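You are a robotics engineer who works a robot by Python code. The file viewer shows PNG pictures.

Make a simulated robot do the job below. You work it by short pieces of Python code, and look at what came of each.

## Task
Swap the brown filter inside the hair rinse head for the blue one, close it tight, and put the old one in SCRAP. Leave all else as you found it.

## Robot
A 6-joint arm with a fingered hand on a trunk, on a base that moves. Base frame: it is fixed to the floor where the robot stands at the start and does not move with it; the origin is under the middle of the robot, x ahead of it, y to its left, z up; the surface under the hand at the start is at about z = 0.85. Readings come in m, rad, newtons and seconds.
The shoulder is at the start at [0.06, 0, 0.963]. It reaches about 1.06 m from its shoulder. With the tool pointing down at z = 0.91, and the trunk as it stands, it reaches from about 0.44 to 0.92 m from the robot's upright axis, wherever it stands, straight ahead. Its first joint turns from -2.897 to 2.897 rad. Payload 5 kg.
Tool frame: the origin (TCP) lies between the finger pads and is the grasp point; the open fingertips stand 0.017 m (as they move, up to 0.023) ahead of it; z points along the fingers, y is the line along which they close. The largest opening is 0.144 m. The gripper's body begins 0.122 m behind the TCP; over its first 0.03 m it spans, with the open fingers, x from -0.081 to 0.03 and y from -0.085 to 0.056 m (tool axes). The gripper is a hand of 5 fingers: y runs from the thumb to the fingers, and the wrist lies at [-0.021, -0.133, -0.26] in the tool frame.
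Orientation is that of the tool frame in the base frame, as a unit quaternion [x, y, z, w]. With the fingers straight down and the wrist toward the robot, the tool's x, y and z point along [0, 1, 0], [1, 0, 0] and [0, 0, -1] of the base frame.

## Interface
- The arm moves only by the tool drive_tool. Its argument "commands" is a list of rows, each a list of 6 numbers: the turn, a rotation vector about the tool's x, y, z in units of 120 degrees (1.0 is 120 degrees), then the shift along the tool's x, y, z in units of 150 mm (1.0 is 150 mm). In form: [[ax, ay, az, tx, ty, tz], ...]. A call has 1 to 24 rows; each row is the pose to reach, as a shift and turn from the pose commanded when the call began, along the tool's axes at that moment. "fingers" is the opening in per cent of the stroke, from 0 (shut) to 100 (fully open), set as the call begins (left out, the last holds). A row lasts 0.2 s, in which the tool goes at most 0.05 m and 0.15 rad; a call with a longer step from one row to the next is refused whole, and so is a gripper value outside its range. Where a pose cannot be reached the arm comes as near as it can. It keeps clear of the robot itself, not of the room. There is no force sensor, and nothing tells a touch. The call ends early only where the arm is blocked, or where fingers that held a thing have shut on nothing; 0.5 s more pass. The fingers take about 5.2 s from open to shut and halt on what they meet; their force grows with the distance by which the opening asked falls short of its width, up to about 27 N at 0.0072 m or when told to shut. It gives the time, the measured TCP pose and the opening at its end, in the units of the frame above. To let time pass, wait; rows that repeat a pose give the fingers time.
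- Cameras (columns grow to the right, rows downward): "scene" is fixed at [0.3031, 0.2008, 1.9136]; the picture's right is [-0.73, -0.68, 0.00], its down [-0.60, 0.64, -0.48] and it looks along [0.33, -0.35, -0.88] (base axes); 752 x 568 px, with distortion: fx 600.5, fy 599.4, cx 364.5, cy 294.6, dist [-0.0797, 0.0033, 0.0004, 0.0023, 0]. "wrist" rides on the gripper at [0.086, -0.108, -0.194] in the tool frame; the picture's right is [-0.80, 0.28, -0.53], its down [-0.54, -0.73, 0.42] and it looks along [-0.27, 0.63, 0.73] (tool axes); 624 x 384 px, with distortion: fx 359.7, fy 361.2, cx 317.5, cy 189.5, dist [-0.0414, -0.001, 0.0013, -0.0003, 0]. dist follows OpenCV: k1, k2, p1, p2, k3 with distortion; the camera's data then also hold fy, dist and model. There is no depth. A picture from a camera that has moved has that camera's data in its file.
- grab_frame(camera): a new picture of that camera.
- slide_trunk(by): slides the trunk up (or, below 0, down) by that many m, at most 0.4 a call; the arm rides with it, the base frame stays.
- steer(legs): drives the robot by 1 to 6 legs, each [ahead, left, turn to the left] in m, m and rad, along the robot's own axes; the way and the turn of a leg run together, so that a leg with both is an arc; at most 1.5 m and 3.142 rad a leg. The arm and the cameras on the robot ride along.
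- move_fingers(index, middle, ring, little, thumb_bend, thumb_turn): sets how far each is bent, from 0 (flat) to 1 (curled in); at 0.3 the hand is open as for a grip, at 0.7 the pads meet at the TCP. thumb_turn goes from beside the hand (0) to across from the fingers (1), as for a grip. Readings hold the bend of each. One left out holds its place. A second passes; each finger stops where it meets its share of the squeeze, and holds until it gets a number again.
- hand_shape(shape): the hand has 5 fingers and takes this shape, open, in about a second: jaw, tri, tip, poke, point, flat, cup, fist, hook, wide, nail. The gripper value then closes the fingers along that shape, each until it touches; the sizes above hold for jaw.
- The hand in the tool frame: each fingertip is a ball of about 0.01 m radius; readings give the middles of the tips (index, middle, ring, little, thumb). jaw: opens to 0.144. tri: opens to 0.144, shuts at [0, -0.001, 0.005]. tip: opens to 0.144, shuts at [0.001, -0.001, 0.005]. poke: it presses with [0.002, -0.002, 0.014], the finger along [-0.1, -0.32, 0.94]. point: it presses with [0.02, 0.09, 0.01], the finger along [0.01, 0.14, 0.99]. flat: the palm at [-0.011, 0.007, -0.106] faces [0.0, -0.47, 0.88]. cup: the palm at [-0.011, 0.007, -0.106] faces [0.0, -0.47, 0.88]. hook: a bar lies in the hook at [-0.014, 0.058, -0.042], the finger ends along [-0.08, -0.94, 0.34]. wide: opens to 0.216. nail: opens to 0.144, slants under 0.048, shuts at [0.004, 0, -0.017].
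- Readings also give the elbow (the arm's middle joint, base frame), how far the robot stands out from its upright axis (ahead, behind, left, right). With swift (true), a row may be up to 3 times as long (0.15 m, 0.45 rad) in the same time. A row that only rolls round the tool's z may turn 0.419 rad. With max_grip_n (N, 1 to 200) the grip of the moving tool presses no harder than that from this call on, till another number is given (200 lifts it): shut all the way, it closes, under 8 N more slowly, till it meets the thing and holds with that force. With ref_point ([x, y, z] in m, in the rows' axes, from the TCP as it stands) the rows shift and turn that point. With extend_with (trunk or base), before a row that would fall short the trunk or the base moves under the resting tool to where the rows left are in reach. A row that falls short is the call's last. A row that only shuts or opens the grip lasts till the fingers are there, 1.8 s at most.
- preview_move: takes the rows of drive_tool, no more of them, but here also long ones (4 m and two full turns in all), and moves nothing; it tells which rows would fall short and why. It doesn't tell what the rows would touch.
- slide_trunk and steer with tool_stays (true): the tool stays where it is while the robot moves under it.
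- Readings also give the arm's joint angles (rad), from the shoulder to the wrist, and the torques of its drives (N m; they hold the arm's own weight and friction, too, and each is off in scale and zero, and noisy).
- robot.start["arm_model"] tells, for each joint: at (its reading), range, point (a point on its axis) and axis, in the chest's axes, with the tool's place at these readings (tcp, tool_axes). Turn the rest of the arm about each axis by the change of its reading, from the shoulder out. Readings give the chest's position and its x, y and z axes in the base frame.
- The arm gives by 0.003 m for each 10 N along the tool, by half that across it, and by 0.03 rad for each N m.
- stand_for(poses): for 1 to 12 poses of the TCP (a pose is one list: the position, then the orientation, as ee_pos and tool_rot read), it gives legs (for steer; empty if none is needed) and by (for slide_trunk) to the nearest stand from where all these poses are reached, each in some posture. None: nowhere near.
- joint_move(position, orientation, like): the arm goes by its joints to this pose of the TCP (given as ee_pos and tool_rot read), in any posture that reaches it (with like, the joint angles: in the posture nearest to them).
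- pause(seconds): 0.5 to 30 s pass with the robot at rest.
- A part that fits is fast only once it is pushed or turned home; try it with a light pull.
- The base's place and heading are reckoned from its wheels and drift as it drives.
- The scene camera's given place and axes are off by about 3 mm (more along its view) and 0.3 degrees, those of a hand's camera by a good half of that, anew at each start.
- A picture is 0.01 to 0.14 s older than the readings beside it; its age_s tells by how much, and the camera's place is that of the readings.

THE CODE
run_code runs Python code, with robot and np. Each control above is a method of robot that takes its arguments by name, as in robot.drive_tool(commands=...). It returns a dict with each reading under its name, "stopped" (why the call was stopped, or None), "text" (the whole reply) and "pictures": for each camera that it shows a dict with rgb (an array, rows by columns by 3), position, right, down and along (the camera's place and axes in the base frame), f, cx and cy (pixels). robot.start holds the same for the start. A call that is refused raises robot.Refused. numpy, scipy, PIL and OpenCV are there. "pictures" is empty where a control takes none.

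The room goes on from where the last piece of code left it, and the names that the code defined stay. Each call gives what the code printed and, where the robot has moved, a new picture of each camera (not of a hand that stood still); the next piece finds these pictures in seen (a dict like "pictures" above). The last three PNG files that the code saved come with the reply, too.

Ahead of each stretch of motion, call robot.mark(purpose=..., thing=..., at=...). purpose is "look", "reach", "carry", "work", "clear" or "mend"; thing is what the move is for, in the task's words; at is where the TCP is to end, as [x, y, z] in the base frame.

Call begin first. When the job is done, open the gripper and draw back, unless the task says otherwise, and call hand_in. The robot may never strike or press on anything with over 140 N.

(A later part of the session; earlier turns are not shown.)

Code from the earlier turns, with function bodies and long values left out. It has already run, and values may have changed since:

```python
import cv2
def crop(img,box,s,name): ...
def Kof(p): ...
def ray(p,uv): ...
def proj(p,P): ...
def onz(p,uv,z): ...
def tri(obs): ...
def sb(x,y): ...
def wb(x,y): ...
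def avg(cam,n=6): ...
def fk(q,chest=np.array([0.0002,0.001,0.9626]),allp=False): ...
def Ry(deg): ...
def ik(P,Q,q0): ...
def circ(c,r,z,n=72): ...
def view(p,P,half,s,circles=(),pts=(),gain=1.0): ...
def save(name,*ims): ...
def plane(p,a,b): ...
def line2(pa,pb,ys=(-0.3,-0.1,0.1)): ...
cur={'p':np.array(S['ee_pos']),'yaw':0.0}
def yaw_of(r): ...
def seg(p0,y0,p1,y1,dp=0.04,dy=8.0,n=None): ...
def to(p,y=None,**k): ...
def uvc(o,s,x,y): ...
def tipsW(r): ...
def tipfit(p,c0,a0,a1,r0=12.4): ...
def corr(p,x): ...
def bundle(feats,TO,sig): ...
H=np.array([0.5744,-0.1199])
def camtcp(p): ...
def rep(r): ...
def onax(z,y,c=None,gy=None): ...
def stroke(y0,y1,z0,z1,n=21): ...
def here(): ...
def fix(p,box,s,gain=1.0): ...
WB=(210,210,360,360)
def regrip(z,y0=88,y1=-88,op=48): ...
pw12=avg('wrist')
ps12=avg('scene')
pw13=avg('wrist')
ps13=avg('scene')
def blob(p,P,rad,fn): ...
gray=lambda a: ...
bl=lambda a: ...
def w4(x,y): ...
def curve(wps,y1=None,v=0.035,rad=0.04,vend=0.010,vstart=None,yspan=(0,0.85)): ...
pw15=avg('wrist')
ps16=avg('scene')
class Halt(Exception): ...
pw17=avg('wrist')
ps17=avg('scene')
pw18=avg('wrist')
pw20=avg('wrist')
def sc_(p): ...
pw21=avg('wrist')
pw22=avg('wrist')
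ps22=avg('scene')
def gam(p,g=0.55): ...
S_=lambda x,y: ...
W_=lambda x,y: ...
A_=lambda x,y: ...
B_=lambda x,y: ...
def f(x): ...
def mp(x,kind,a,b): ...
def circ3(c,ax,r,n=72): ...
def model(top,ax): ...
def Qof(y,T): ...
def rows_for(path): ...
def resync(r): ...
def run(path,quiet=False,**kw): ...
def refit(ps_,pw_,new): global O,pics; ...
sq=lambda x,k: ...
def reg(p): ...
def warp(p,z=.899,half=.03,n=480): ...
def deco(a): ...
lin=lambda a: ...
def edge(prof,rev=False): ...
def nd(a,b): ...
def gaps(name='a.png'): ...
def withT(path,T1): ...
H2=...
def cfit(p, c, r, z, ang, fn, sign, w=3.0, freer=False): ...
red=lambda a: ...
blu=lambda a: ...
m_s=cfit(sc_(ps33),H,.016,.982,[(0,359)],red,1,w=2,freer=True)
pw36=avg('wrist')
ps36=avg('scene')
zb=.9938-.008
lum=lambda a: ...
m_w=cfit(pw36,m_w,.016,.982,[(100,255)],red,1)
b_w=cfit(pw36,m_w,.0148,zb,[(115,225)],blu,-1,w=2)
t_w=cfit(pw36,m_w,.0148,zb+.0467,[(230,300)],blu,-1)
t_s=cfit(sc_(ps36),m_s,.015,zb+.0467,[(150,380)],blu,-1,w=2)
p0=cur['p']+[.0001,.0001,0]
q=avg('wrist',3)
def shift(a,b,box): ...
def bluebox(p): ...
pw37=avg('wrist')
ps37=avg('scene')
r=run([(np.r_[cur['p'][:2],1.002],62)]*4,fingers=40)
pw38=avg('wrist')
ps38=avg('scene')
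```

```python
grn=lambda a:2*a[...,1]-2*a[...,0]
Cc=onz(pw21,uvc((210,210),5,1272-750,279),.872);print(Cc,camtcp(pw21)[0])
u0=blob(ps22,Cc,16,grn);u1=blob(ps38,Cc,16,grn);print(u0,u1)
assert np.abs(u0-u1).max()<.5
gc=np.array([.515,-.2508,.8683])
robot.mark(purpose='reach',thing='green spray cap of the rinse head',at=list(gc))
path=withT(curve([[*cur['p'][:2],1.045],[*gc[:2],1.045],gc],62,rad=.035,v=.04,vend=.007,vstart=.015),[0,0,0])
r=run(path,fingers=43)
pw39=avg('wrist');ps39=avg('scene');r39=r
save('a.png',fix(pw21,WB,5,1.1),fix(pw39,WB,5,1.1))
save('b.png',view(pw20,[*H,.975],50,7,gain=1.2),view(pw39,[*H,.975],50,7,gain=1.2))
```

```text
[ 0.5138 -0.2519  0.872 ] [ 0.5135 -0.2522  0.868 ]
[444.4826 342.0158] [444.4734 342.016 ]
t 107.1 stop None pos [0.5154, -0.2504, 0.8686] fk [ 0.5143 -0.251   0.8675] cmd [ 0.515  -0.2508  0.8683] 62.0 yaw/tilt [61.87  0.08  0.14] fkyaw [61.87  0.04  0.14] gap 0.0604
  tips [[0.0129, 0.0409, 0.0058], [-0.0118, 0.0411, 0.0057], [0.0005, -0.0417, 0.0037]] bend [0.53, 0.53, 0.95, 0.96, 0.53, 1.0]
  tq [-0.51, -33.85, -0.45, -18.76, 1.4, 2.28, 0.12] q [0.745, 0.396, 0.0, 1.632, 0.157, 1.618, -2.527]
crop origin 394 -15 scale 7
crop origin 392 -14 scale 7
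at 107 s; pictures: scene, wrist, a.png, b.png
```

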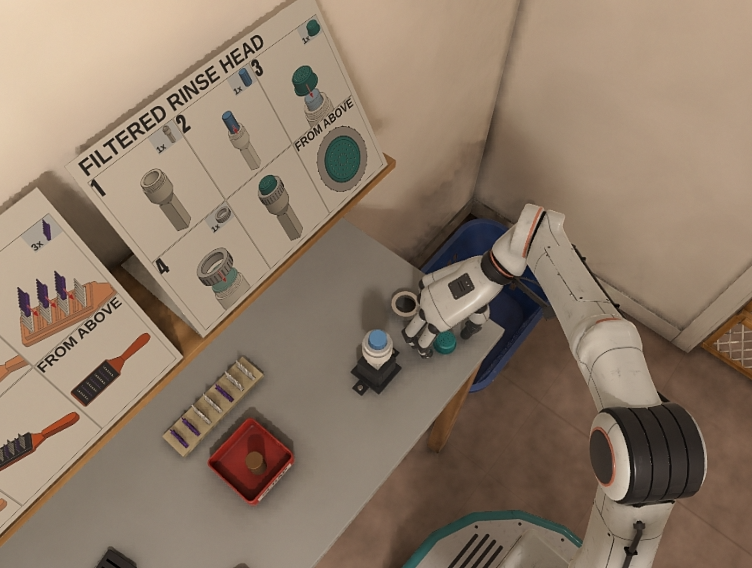

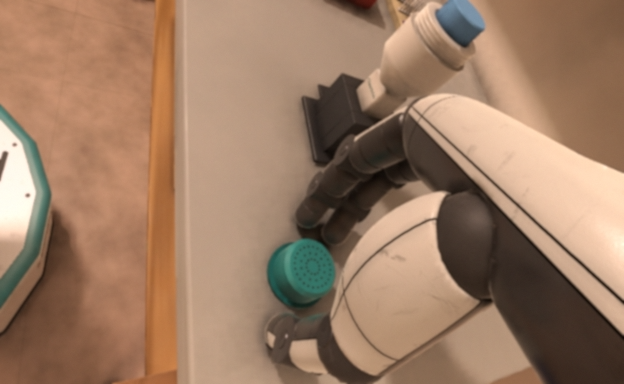

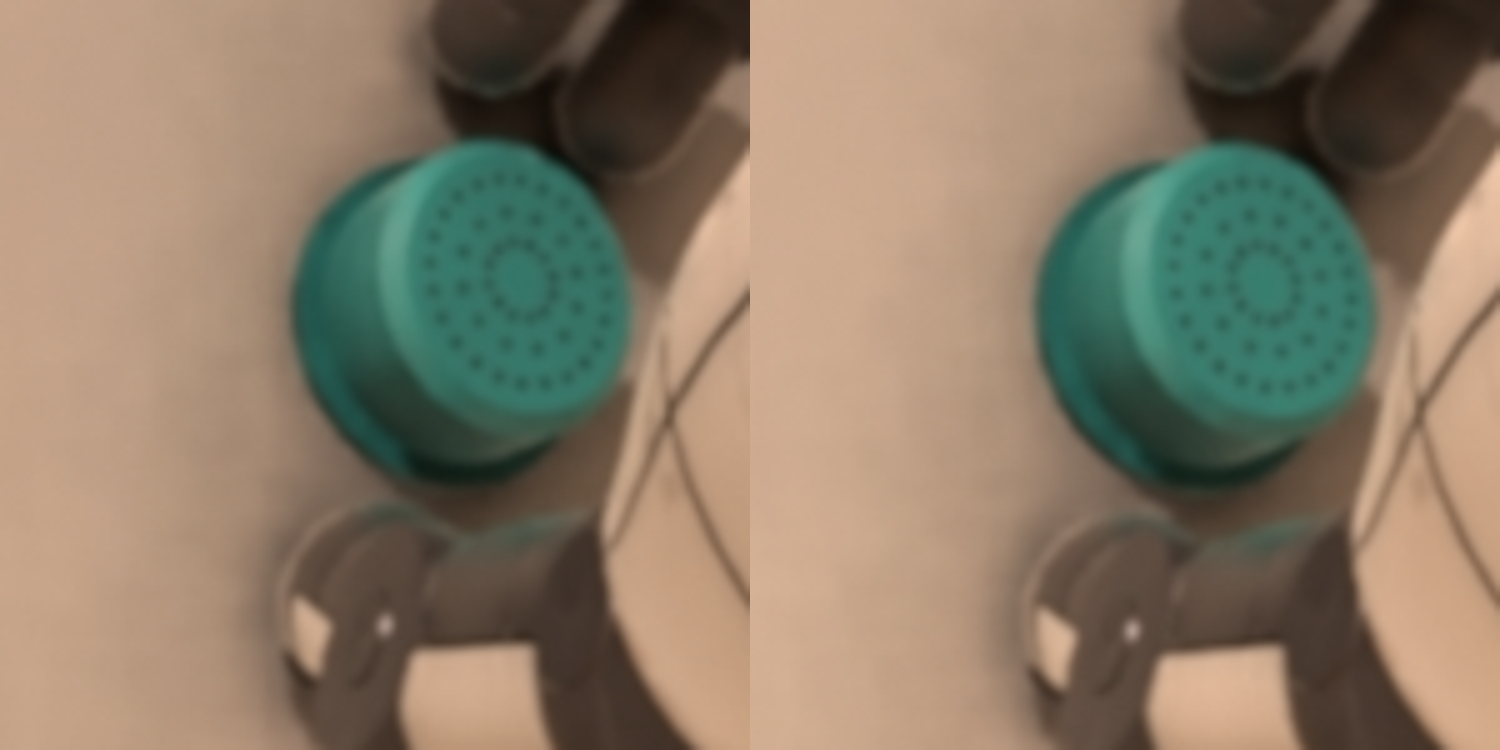

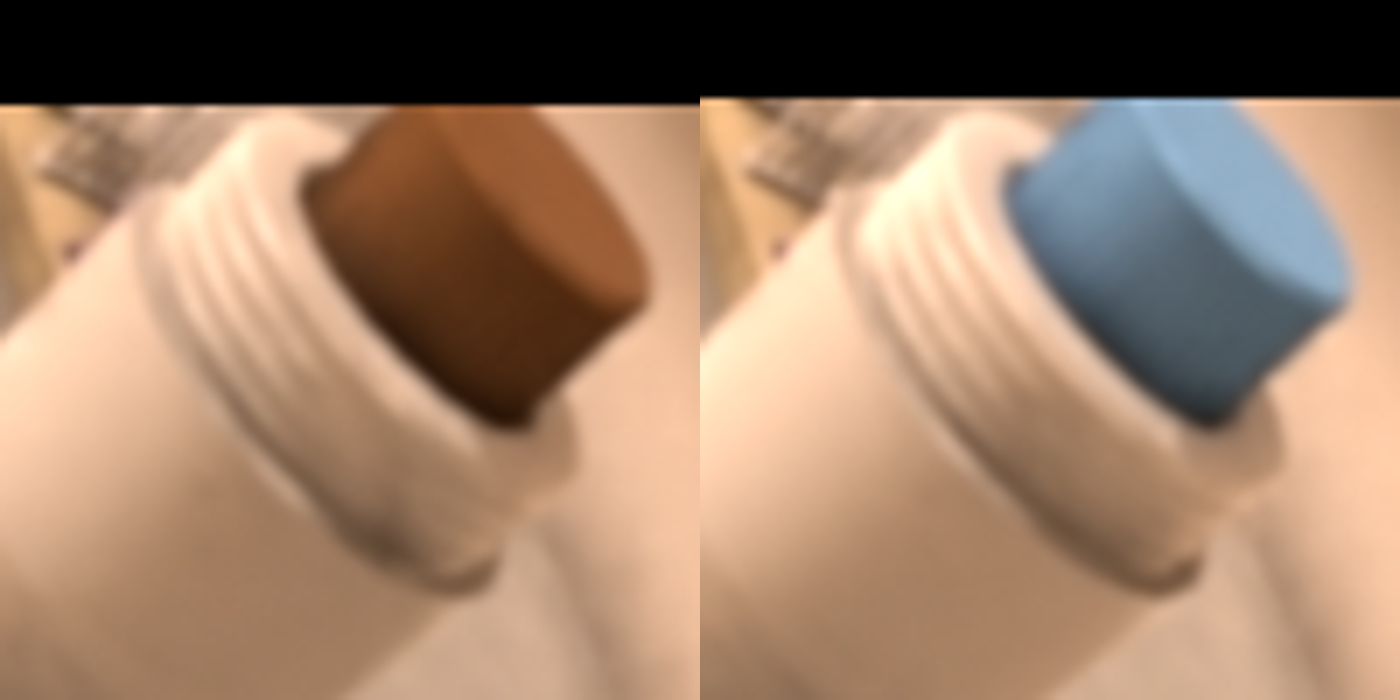

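```python
r=run(here(),fingers=0,max_grip_n=12)
pw40=avg('wrist');r40=r
assert r['finger_gap']>.024
gp=onax(1.0235,62,H2,gy=.0015)[0]
robot.mark(purpose='carry',thing='green spray cap of the rinse head',at=[*gp[:2],1.001])
r=run(curve([[*gc[:2],1.05],[*gp[:2],1.05],gp],62,rad=.04,v=.04,vend=.006,vstart=.015))
pw41=avg('wrist');ps41=avg('scene');r41=r
save('a.png',fix(pw40,WB,5,1.1),fix(pw41,WB,5,1.))
save('b.png',view(ps39,[*H,1.0],30,12,gain=1.2),view(ps41,[*H,1.0],30,12,gain=1.2))
```

```text
t 109.2 stop None pos [0.5153, -0.2502, 0.8689] fk [ 0.5144 -0.2511  0.8685] cmd [ 0.515  -0.2508  0.8683] 62.0 yaw/tilt [61.87  0.08  0.14] fkyaw [61.87 -0.04  0.06] gap 0.0274
  tips [[0.0125, 0.0217, 0.0061], [-0.0123, 0.024, 0.0058], [-0.0014, -0.0277, 0.0042]] bend [0.63, 0.62, 0.99, 1.0, 0.61, 1.0]
  tq [0.39, -33.2, -0.55, -17.96, 1.31, 2.18, 0.12] q [0.745, 0.394, 0.0, 1.632, 0.157, 1.618, -2.527]
t 112.3 stop None pos [0.5737, -0.1192, 1.0215] fk [ 0.574  -0.1191  1.0223] cmd [ 0.5746 -0.1191  1.0235] 62.0 yaw/tilt [61.87  0.08  0.14] fkyaw [61.93  0.04  0.06] gap 0.0275
  tips [[0.0125, 0.0217, 0.0061], [-0.0123, 0.024, 0.0058], [0.0006, -0.0281, 0.0041]] bend [0.63, 0.62, 1.0, 1.0, 0.61, 1.0]
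  tq [0.79, -30.72, -0.7, -20.94, 1.8, 1.74, -0.01] q [0.483, 0.23, 0.0, 1.473, 0.106, 1.761, -2.189]
crop origin 346 306 scale 12
crop origin 346 306 scale 12
at 112 s; pictures: scene, wrist, a.png, b.png
```

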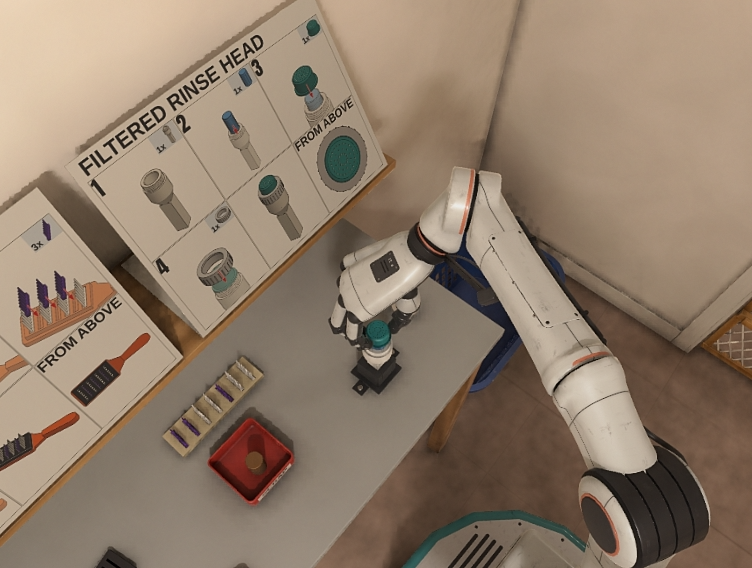

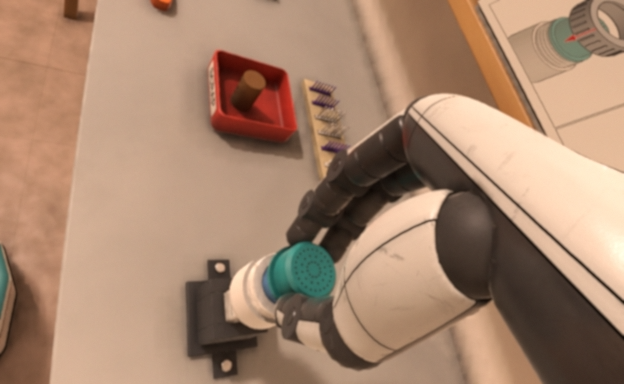

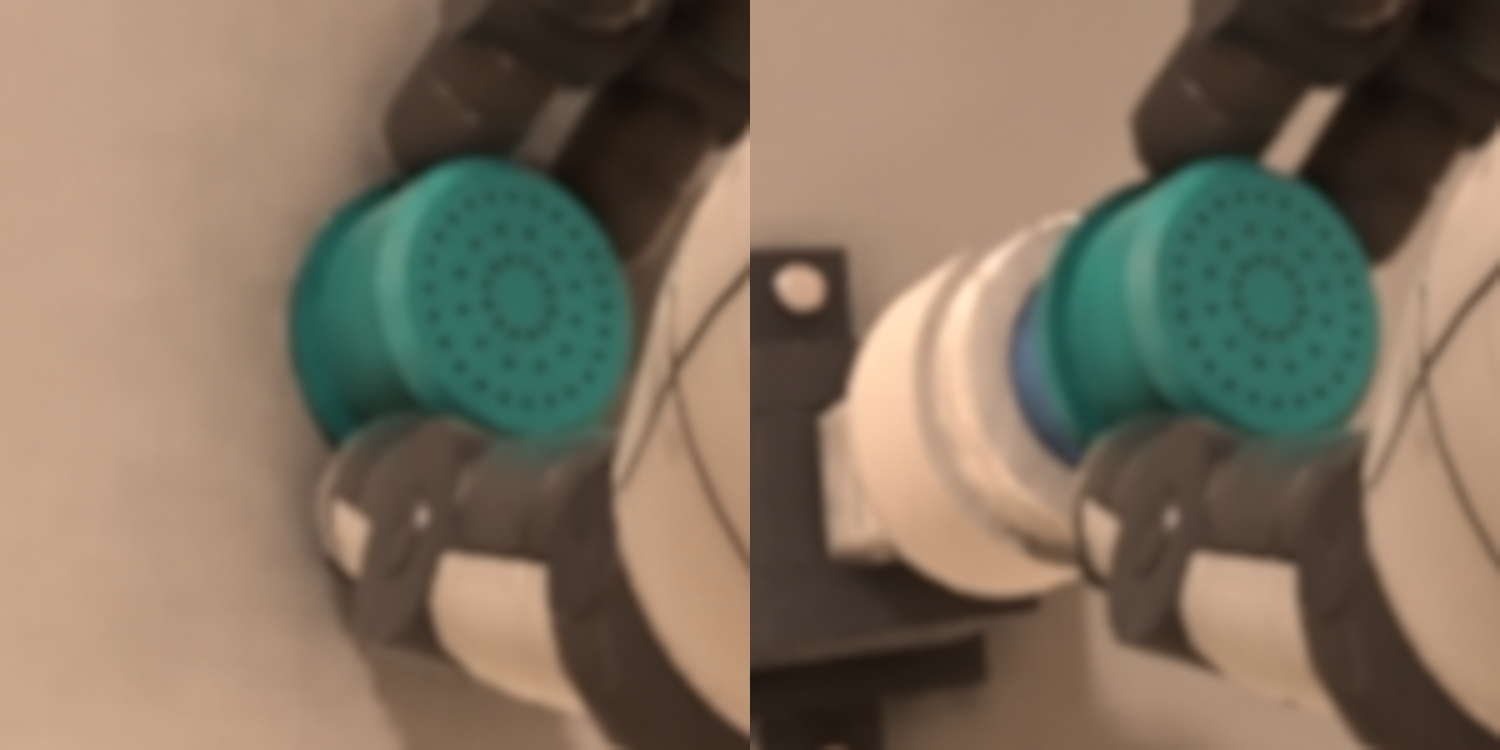

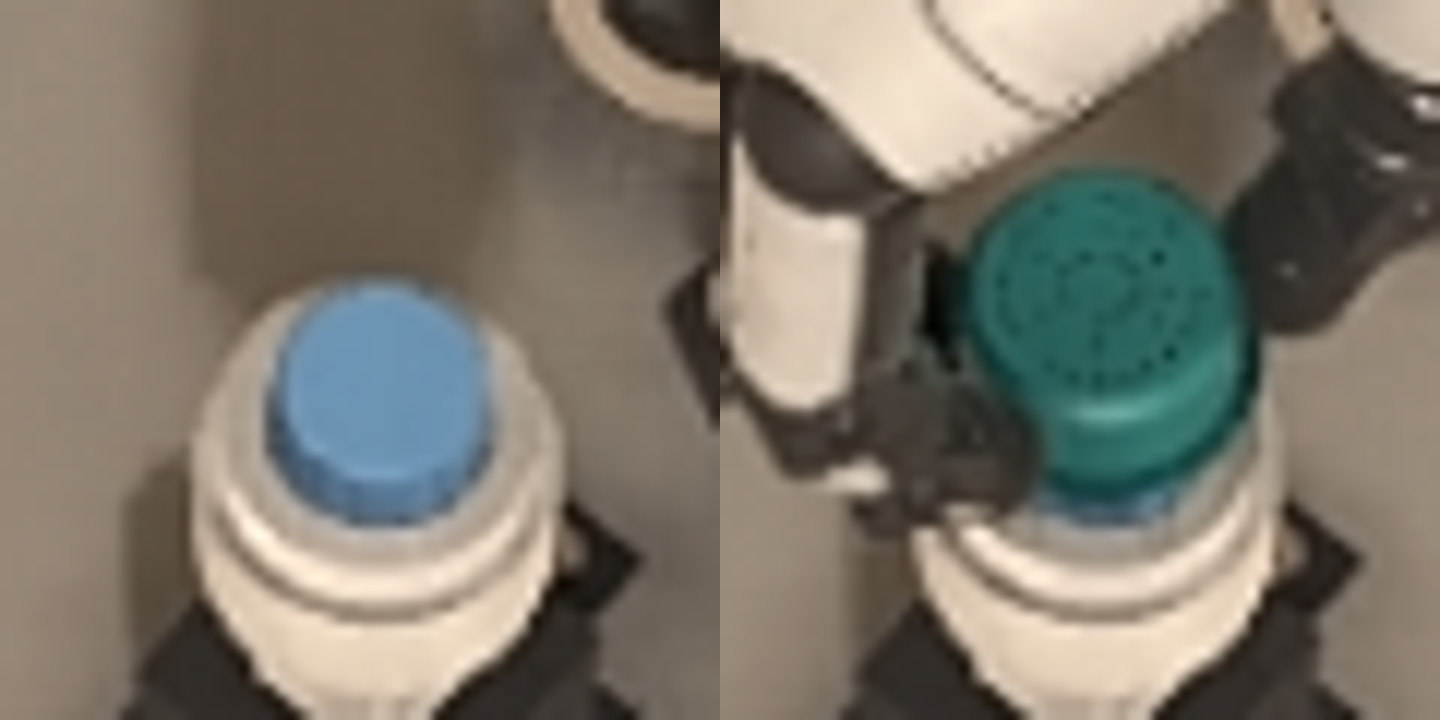

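```python
def shoulder(p,c=H): return cfit(p,c,.0255,.9695,[(115,215)],lum,1,w=2.5)
b18=shoulder(pw18);c18=onz(pw18,uvc((210,210),5,531,276),1.0045)[:2]
b17=shoulder(pw17);c17=onz(pw17,uvc((230,200),5,438,351),1.0045)[:2]
b41=shoulder(pw41);c41=onz(pw41,uvc((210,210),5,1269-750,298),1.0265)[:2]
print('seated',c17-b17,c18-b18,'now',c41-b41)
print('scene',onz(sc_(ps41),uvc((346,306),12,1100-720,288),1.0265)[:2]-m_s,'filter',cfit(sc_(ps39),m_s,.0148,.9968,[(180,360)],blu,-1,w=2)-m_s)
```

```text
fit [ 0.5756 -0.1189] 0.0255 rms mm 0.12 30
  fit [ 0.5755 -0.119 ] 0.0255 rms mm 0.43 31
  fit [ 0.5751 -0.1194] 0.0255 rms mm 0.12 31
seated [-0.0004 -0.0014] [ 0.0004 -0.0001] now [-0.0004 -0.0016]
  fit [ 0.5745 -0.1192] 0.0148 rms mm 1.46 60
scene [0.0005 0.0001] filter [0.0007 0.0004]
at 112 s; pictures: none, as the robot has not moved
```

```python
p0=cur['p']+[0,.0004,0]
robot.mark(purpose='work',thing='green spray cap onto the rinse head',at=[*p0[:2],1.0005])
r=run([(np.r_[p0[:2],z],62) for z in(1.020,1.017,1.014,1.011)])
if r['joint torques'][1]<-29.5 and r['joint torques'][3]<-19.3:
    r=run([(np.r_[p0[:2],z],62) for z in(1.006,1.0025,1.0005)])
pw42=avg('wrist');ps42=avg('scene');r42=r
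save('a.png',fix(pw18,WB,5,1.),fix(pw42,WB,5,1.))
save('b.png',view(ps17,[*H,1.0],30,12,gain=1.2),view(ps42,[*H,1.0],30,12,gain=1.2))
```

```text
t 113.6 stop None pos [0.5753, -0.1188, 1.01] fk [ 0.5744 -0.1184  1.0099] cmd [ 0.5746 -0.1187  1.011 ] 62.0 yaw/tilt [61.87  0.   -0.  ] fkyaw [61.92  0.    0.11] gap 0.0277
  tips [[0.0125, 0.0217, 0.0061], [-0.0123, 0.024, 0.0058], [0.0011, -0.0286, 0.0033]] bend [0.63, 0.62, 1.0, 1.0, 0.61, 1.0]
  tq [-0.04, -31.49, -0.61, -20.64, 1.75, 1.7, -0.02] q [0.482, 0.232, 0.0, 1.501, 0.124, 1.728, -2.192]
t 114.6 stop None pos [0.5753, -0.1183, 1.001] fk [ 0.5746 -0.1181  1.0024] cmd [ 0.5746 -0.1187  1.0005] 62.0 yaw/tilt [61.87 -0.06  0.22] fkyaw [61.93 -0.21  0.12] gap 0.0281
  tips [[0.012, 0.0214, 0.0058], [-0.013, 0.0239, 0.0044], [-0.0008, -0.0288, 0.0038]] bend [0.63, 0.63, 1.0, 1.0, 0.61, 1.0]
  tq [0.51, -27.0, -0.48, -18.63, 1.29, 1.19, -0.11] q [0.482, 0.232, 0.0, 1.52, 0.138, 1.705, -2.196]
crop origin 346 306 scale 12
crop origin 346 306 scale 12
at 115 s; pictures: scene, wrist, a.png, b.png
```

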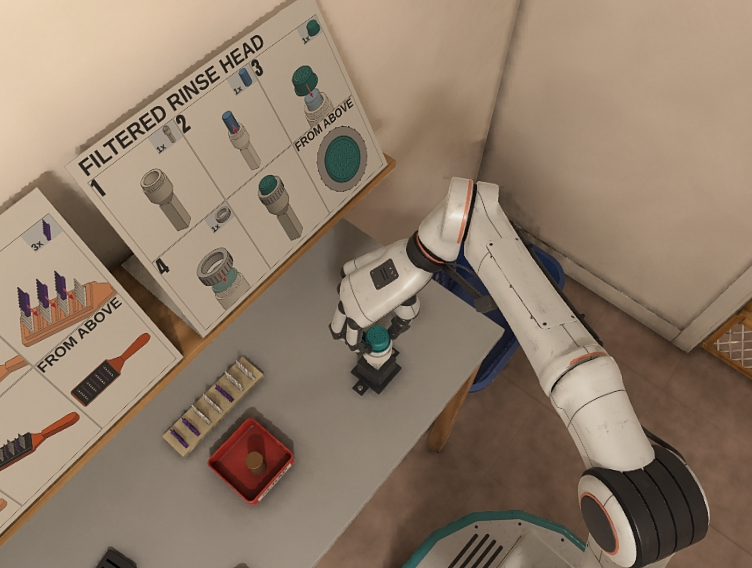

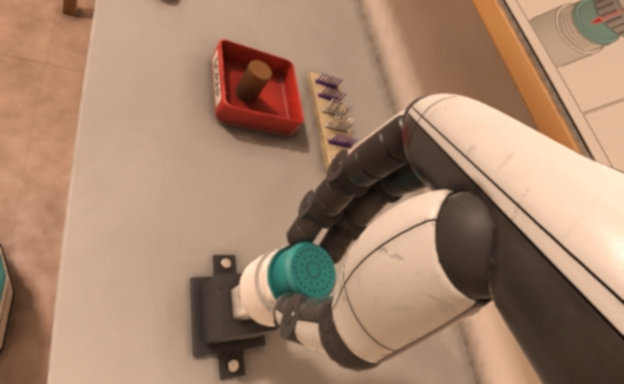

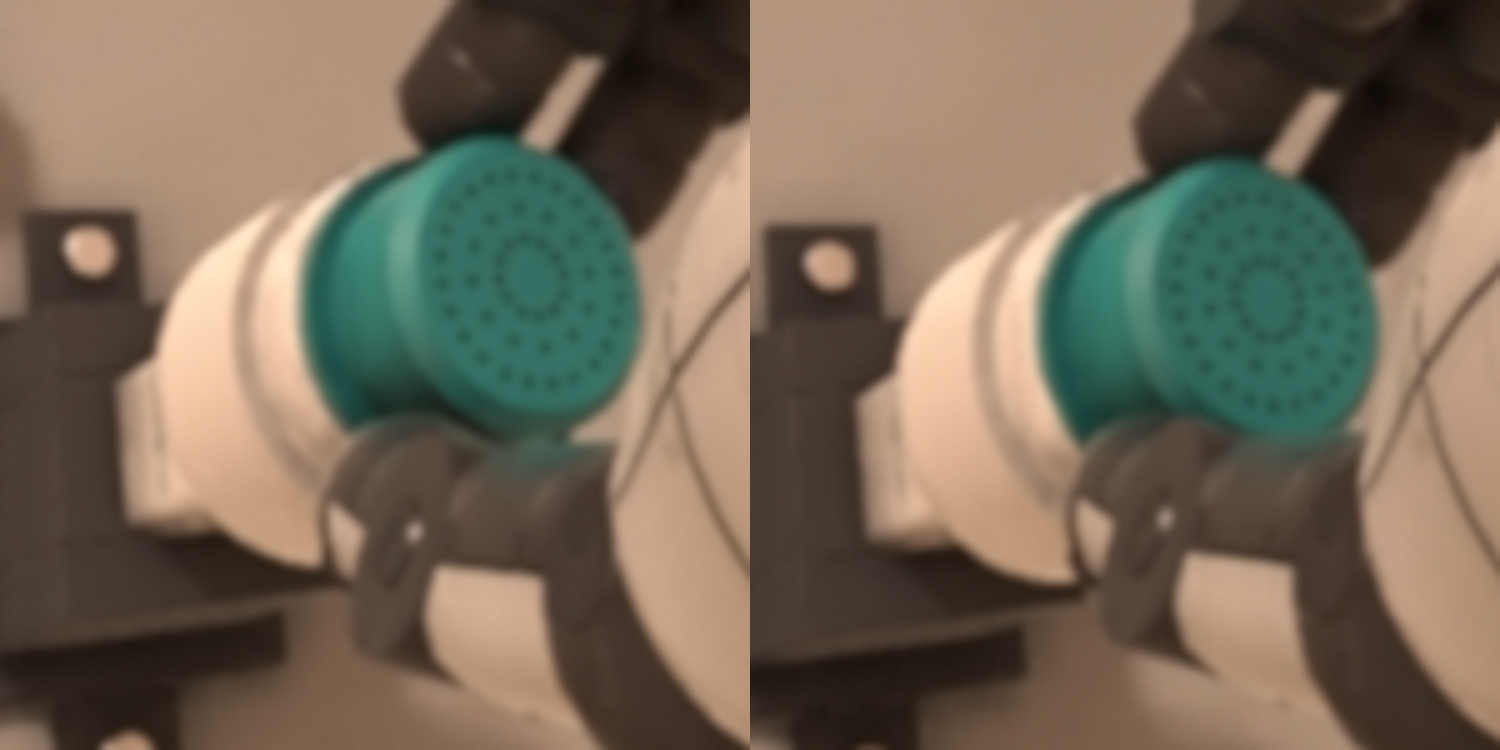

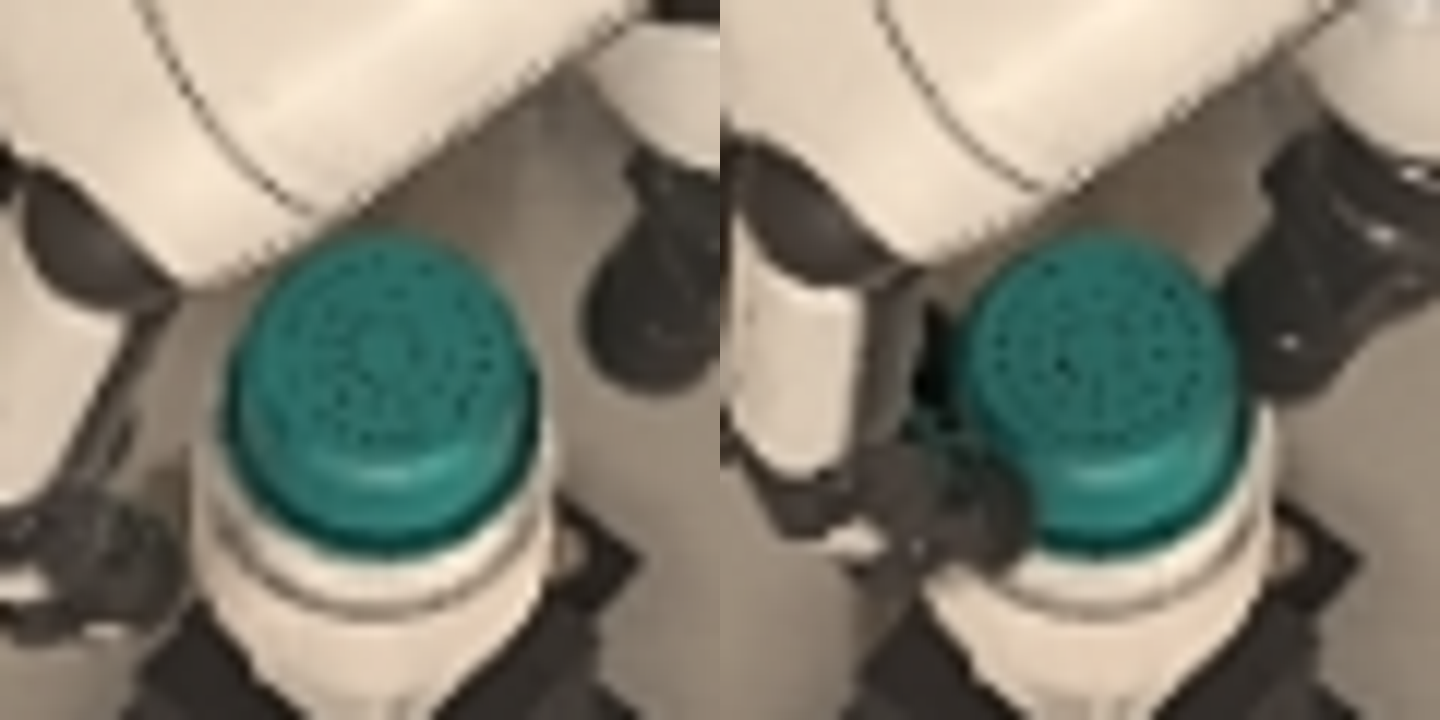

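```python
robot.mark(purpose='clear',thing='green spray cap of the rinse head',at=[*p0[:2],1.002])
r=run([(np.r_[p0[:2],1.0022],62)]*4,fingers=52)
pw43=avg('wrist');ps43=avg('scene')
gr=np.array([.620,-.2603,.8682])
robot.mark(purpose='reach',thing='ring of the rinse head',at=list(gr))
r=run(curve([[*p0[:2],1.045],[.595,-.255,1.045],[*gr[:2],.94],gr],62,rad=.04,v=.04,vend=.007,vstart=.015),fingers=52)
pw44=avg('wrist');ps44=avg('scene');r44=r
save('a.png',fix(pw15,WB,5,1.2),fix(pw44,WB,5,1.2))
save('b.png',view(ps16,[*H,1.0],30,12,gain=1.1),view(ps44,[*H,1.0],30,12,gain=1.1))
save('c.png',fix(pw17,WB,5,1.),fix(pw43,WB,5,1.))
```

```text
t 115.9 stop None pos [0.5743, -0.1185, 1.0016] fk [ 0.5738 -0.1187  1.001 ] cmd [ 0.5746 -0.1187  1.0022] 62.0 yaw/tilt [61.87  0.   -0.  ] fkyaw [61.97 -0.01 -0.02] gap 0.0665
  tips [[0.012, 0.0461, 0.0064], [-0.0131, 0.046, 0.006], [-0.0001, -0.0471, 0.0046]] bend [0.5, 0.5, 0.97, 0.98, 0.51, 1.0]
  tq [0.05, -31.24, -0.63, -21.01, 1.68, 1.78, 0.0] q [0.482, 0.232, 0.0, 1.522, 0.134, 1.705, -2.196]
t 118.7 stop None pos [0.6209, -0.2596, 0.8697] fk [ 0.6206 -0.2603  0.8692] cmd [ 0.62   -0.2603  0.8682] 62.0 yaw/tilt [61.87 -0.03  0.11] fkyaw [61.99 -0.13  0.03] gap 0.0744
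  tips [[0.0124, 0.047, 0.006], [-0.0112, 0.0473, 0.0059], [-0.0007, -0.049, 0.005]] bend [0.49, 0.49, 0.95, 0.96, 0.51, 1.0]
  tq [0.92, -40.73, -0.42, -19.86, 1.63, 2.03, -0.01] q [0.644, 0.642, 0.0, 1.251, 0.138, 1.684, -2.4]
crop origin 346 306 scale 12
crop origin 346 306 scale 12
at 119 s; pictures: scene, wrist, a.png, b.png, c.png
```

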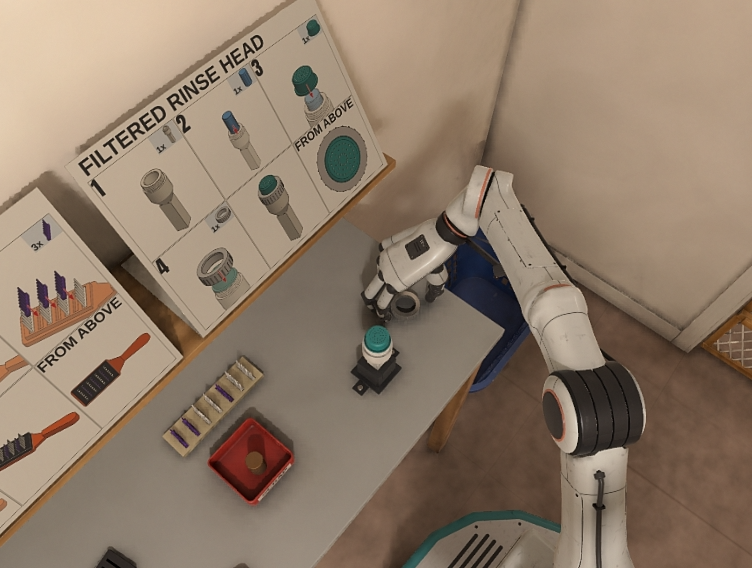

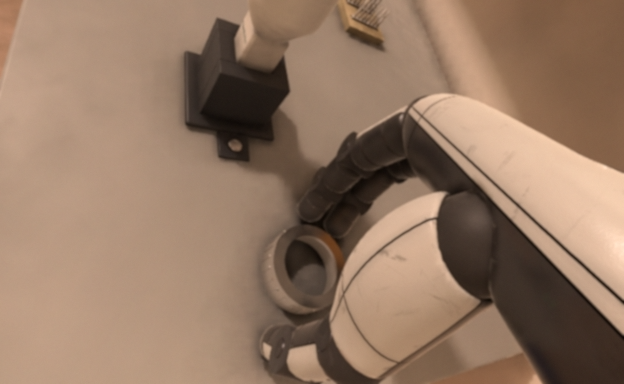

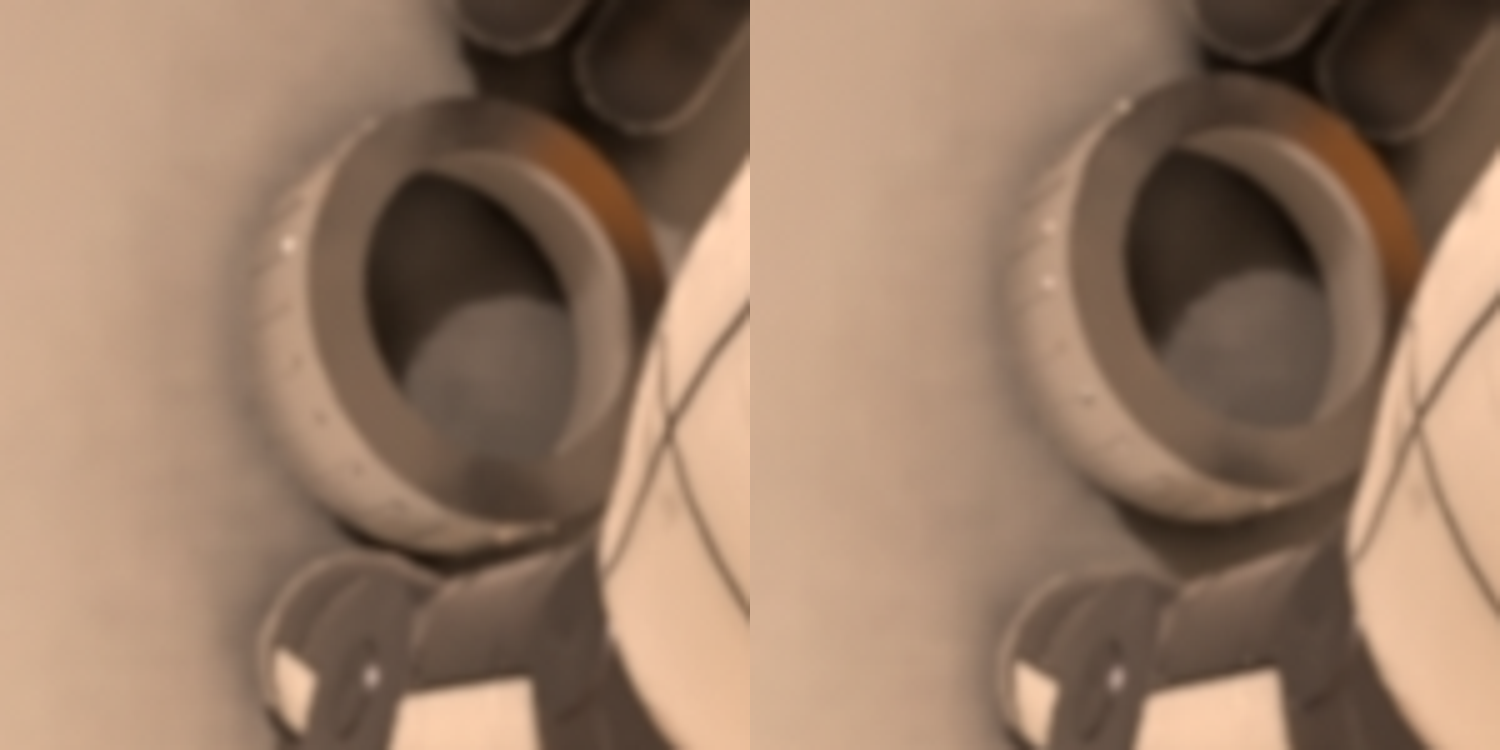

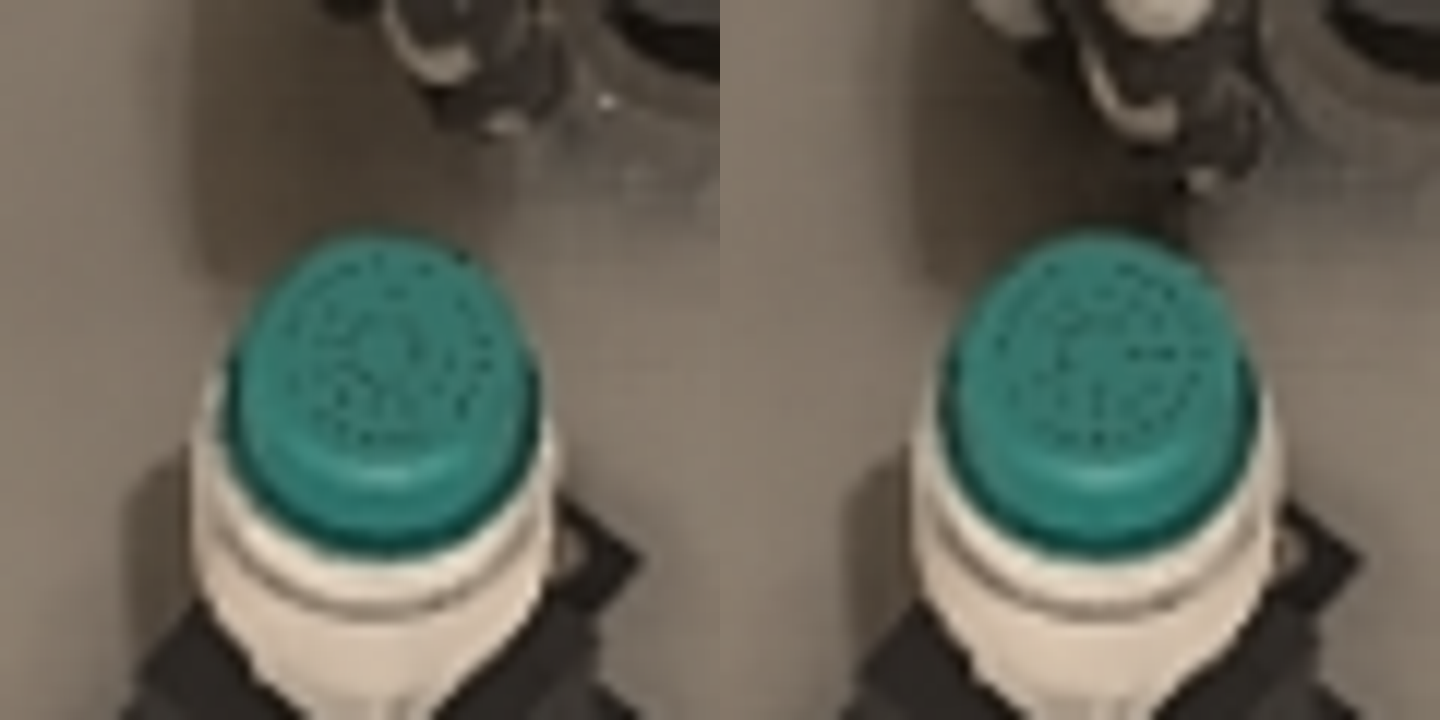

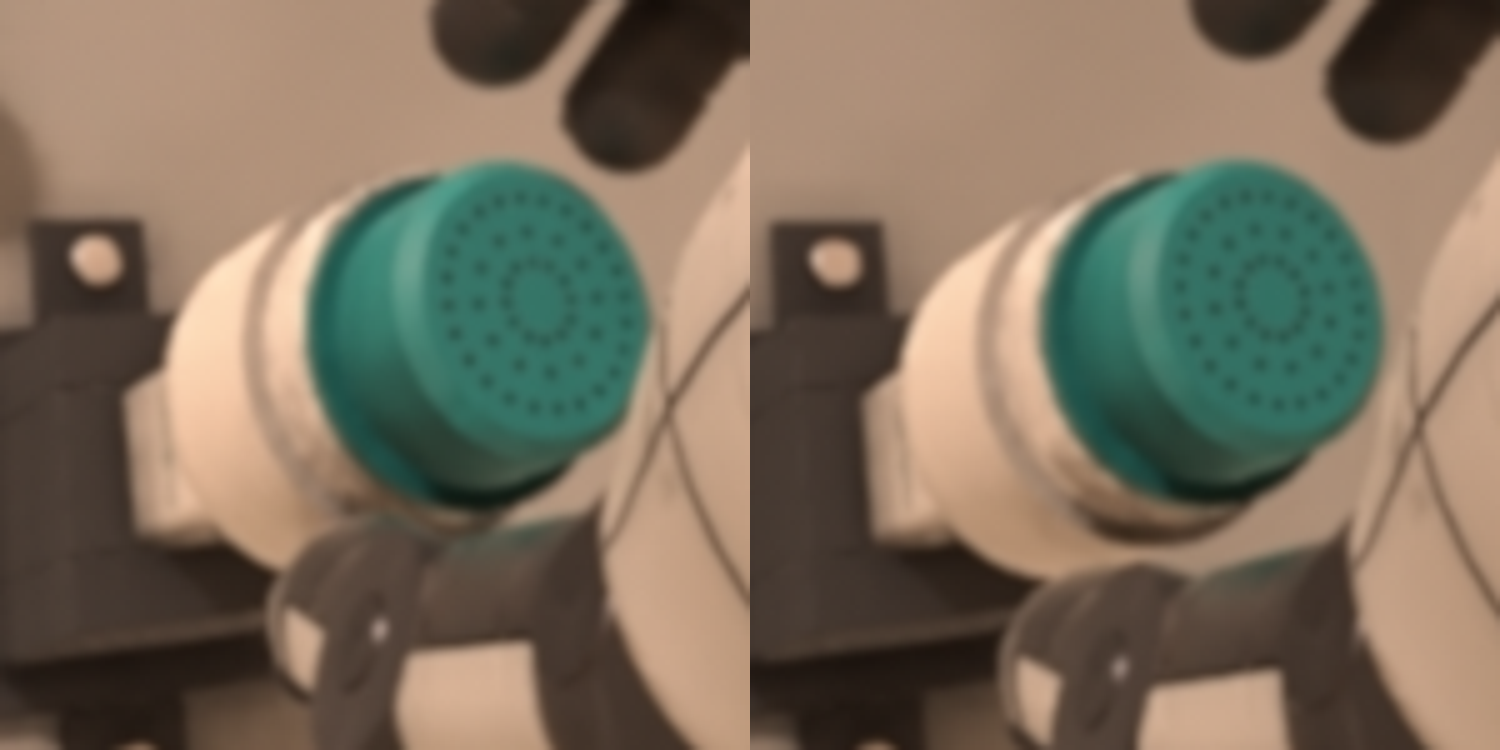

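```python
def ringtop(p,c,z): return cfit(p,c,.0278,z,[(110,235)],lum,1,w=4)
c44=ringtop(pw44,onz(pw44,uvc((210,210),5,1252-750,283),.87),.87);c15=ringtop(pw15,onz(pw15,uvc((210,210),5,490,311),.87),.87)
d44=c44-camtcp(pw44)[0][:2];d15=c15-camtcp(pw15)[0][:2];print(d44,d15,Ry(62).T@np.r_[d44,0],Ry(62).T@np.r_[d15,0],camtcp(pw44)[0],camtcp(pw15)[0])
mv=d44+.002*Ry(62)[:2,1];print(mv)
assert np.linalg.norm(mv)<.008
gr2=np.r_[cur['p'][:2]+mv,.8676]
r=run([(gr2,62)]*6,fingers=0,max_grip_n=200)
pw45=avg('wrist');r45=r
assert r['finger_gap']>.038
gp=onax(1.028,88,H2,gy=.002)[0]
robot.mark(purpose='carry',thing='ring of the rinse head',at=[*gp[:2],0.997])
r=run(curve([[*gr2[:2],.93],[.595,-.25,1.052],[*gp[:2],1.052],gp],88,rad=.04,v=.04,vend=.006,vstart=.015,yspan=(.4,.95)))
pw46=avg('wrist');ps46=avg('scene');r46=r
save('a.png',fix(pw13,WB,5,1.),fix(pw46,WB,5,1.))
save('b.png',view(ps44,[*H,1.0],30,12,gain=1.2),view(ps46,[*H,1.0],30,12,gain=1.2))
```

```text
fit [ 0.6194 -0.2591] 0.0278 rms mm 0.16 39
  fit [ 0.6175 -0.2632] 0.0278 rms mm 0.12 39
[0.0005 0.0017] [-0.0015 -0.002 ] [0.0004 0.0017 0.    ] [ 0.0004 -0.0025  0.    ] [ 0.6189 -0.2608  0.8683] [ 0.619  -0.2612  0.8679]
[0.0014 0.0034]
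t 120.4 stop None pos [0.6213, -0.2566, 0.8664] fk [ 0.6202 -0.258   0.8673] cmd [ 0.6214 -0.2569  0.8676] 62.0 yaw/tilt [61.87  0.   -0.  ] fkyaw [61.9   0.02  0.03] gap 0.0474
  tips [[0.0122, 0.0302, 0.0046], [-0.0129, 0.0322, 0.0047], [-0.0006, -0.0375, 0.0043]] bend [0.59, 0.58, 0.97, 0.98, 0.55, 1.0]
  tq [0.03, -41.07, -0.19, -19.68, 1.66, 2.36, 0.0] q [0.641, 0.639, 0.0, 1.26, 0.141, 1.676, -2.395]
t 123.5 stop None pos [0.5745, -0.1178, 1.0254] fk [ 0.5741 -0.1181  1.0279] cmd [ 0.574  -0.1184  1.028 ] 88.0 yaw/tilt [87.94 -0.11 -0.12] fkyaw [87.99 -0.17 -0.04] gap 0.044
  tips [[0.0127, 0.03, 0.0063], [-0.0124, 0.032, 0.0067], [-0.0006, -0.0375, 0.0043]] bend [0.59, 0.58, 1.0, 1.0, 0.56, 1.0]
  tq [0.72, -35.52, -0.8, -18.95, 1.63, 2.63, 0.06] q [0.443, 0.401, 0.0, 1.227, -0.178, 2.199, -2.714]
crop origin 346 306 scale 12
crop origin 346 306 scale 12
at 123 s; pictures: scene, wrist, a.png, b.png
```

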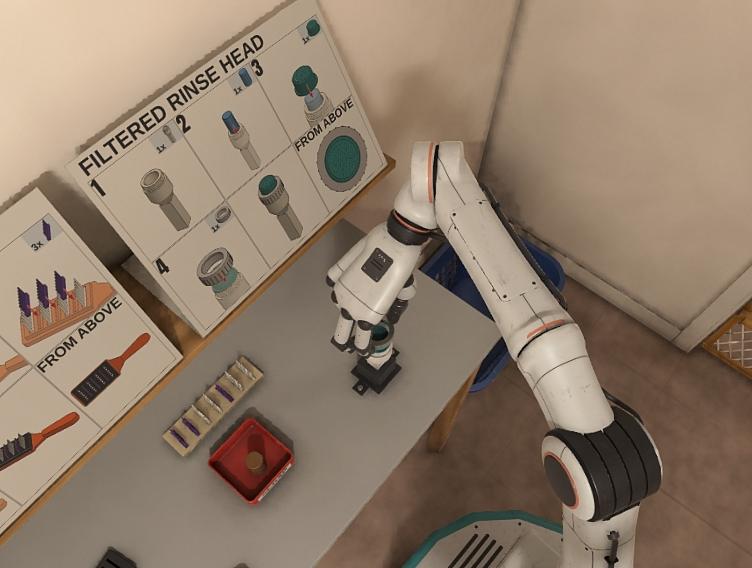

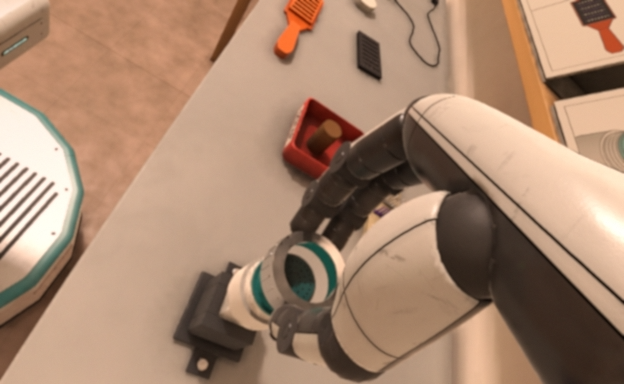

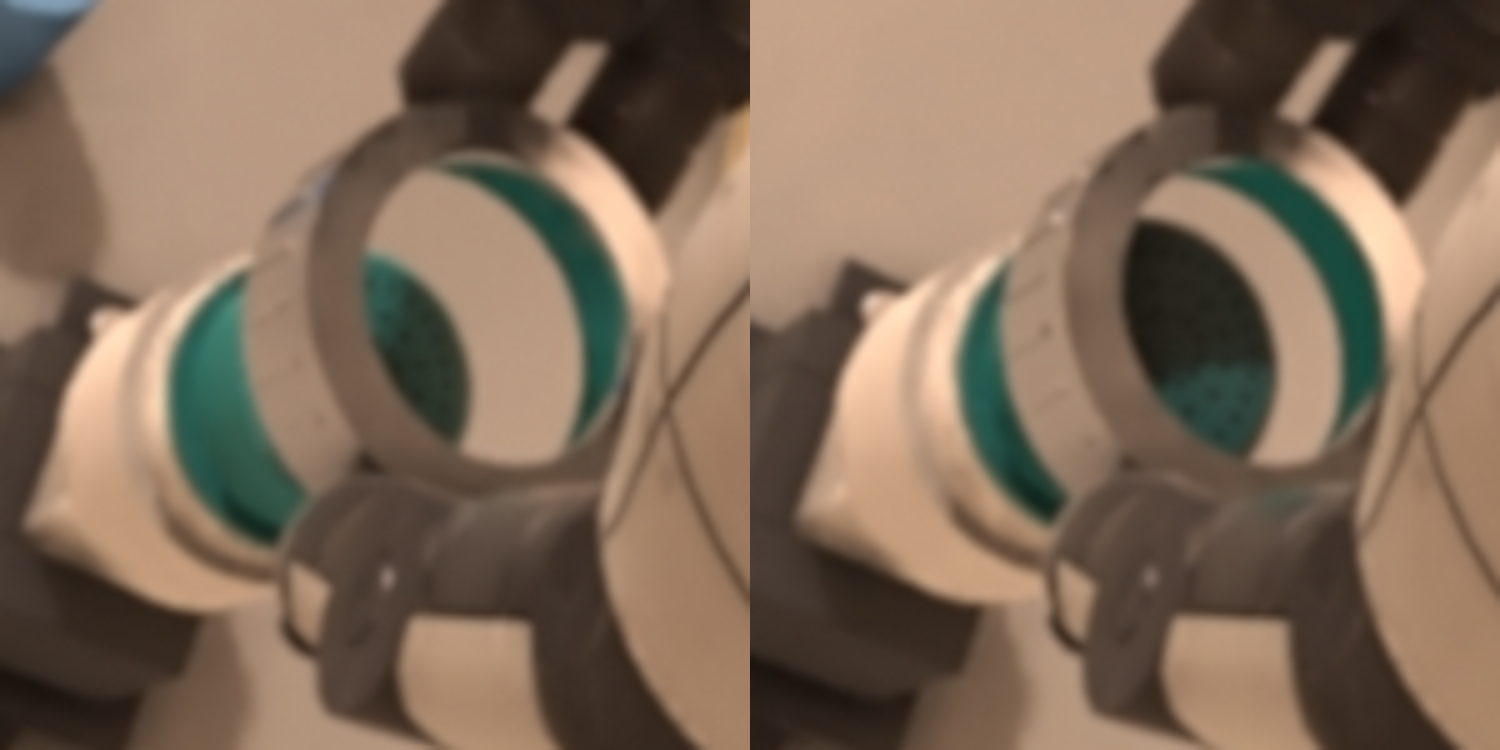

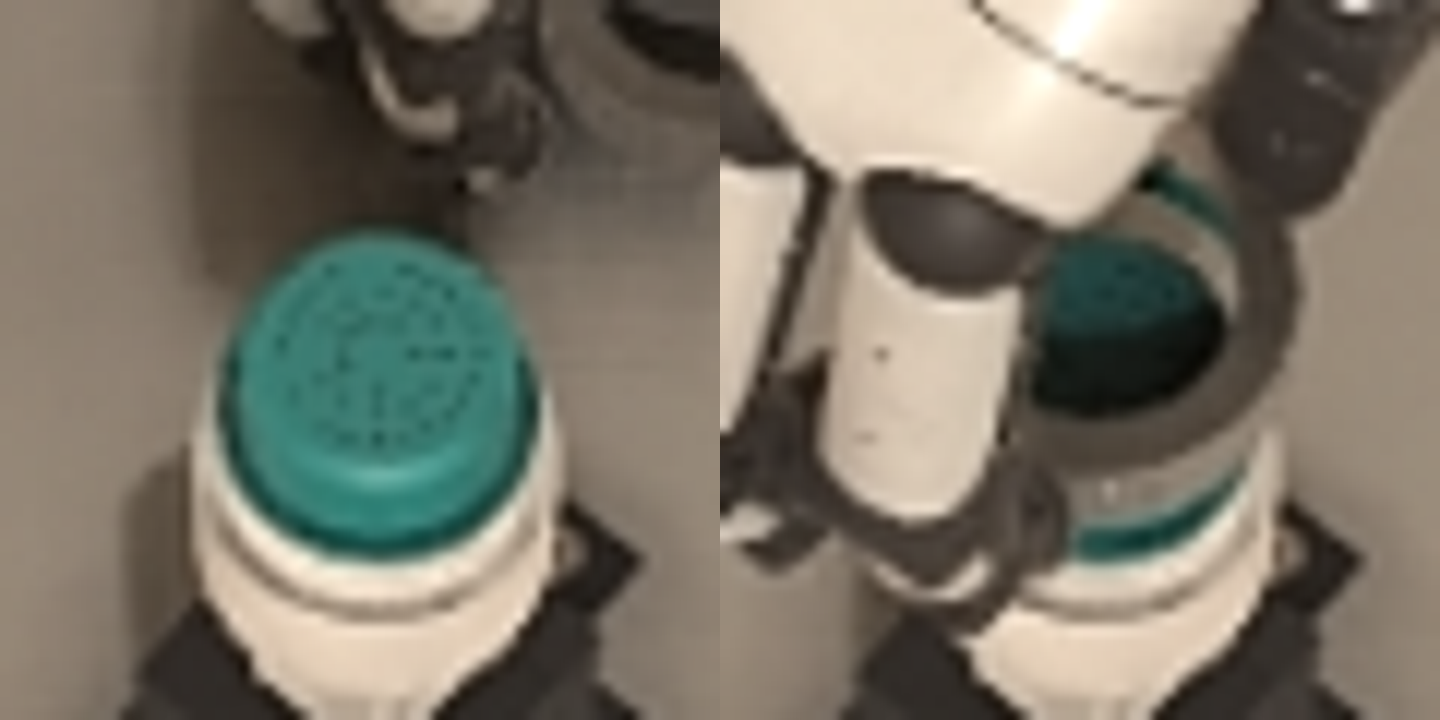

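```python
def ringoff(p,zt):
    a=ringtop(p,onz(p,(309,271.5),zt),zt);b=cfit(p,H,.0255,.9695,[(140,220)],lum,1,w=2.5);return a-b
for n,p,zt in(('12',pw12,1.001+.004),('13',pw13,1.045+.004),('46',pw46,1.0275+.004)): print(n,ringoff(p,zt))
def ringoff_s(p,zt): return cfit(sc_(p),m_s,.0278,zt,[(-15,100)],lum,1,w=1.8)-m_s
print('scene 12',ringoff_s(ps12,1.005),'13',ringoff_s(ps13,1.049),'46',ringoff_s(ps46,1.0315))
```

```text
fit [ 0.5732 -0.1226] 0.0278 rms mm 0.74 38
  fit [ 0.5748 -0.1192] 0.0255 rms mm 0.09 25
12 [-0.0016 -0.0034]
  fit [ 0.5718 -0.1229] 0.0278 rms mm 0.77 38
  fit [ 0.5745 -0.1183] 0.0255 rms mm 0.49 25
13 [-0.0027 -0.0045]
  fit [ 0.574  -0.1232] 0.0278 rms mm 0.53 38
  fit [ 0.5745 -0.1198] 0.0255 rms mm 0.14 25
46 [-0.0005 -0.0034]
  fit [ 0.5726 -0.1205] 0.0278 rms mm 0.2 38
  fit [ 0.5717 -0.1208] 0.0278 rms mm 0.35 38
  fit [ 0.5738 -0.1173] 0.0278 rms mm 0.29 38
scene 12 [-0.0012 -0.0009] 13 [-0.0021 -0.0012] 46 [-0.      0.0023]
at 123 s; pictures: none, as the robot has not moved
```

```python
def ov(p,zt,c): return [circ(c,.0278,zt),circ(c,.0205,zt),circ(c,.0278,zt-.02),circ(c,.0255,.9695),circ(c,.0188,1.002)]
b12=np.array([.5748,-.1192]);b46=np.array([.5745,-.1198])
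save('a.png',view(pw12,[*H,.995],60,6,ov(pw12,1.005,b12)),view(pw46,[*H,1.01],60,6,ov(pw46,1.0315,b46)))
save('b.png',view(sc_(ps12),[*H,.995],27,13,ov(pw12,1.005,m_s),gain=1.3),view(sc_(ps46),[*H,1.01],27,13,ov(pw46,1.0315,m_s),gain=1.3))
```

```text
crop origin 246 211 scale 6
crop origin 237 216 scale 6
crop origin 350 310 scale 13
crop origin 350 307 scale 13
at 123 s; pictures: a.png, b.png
```

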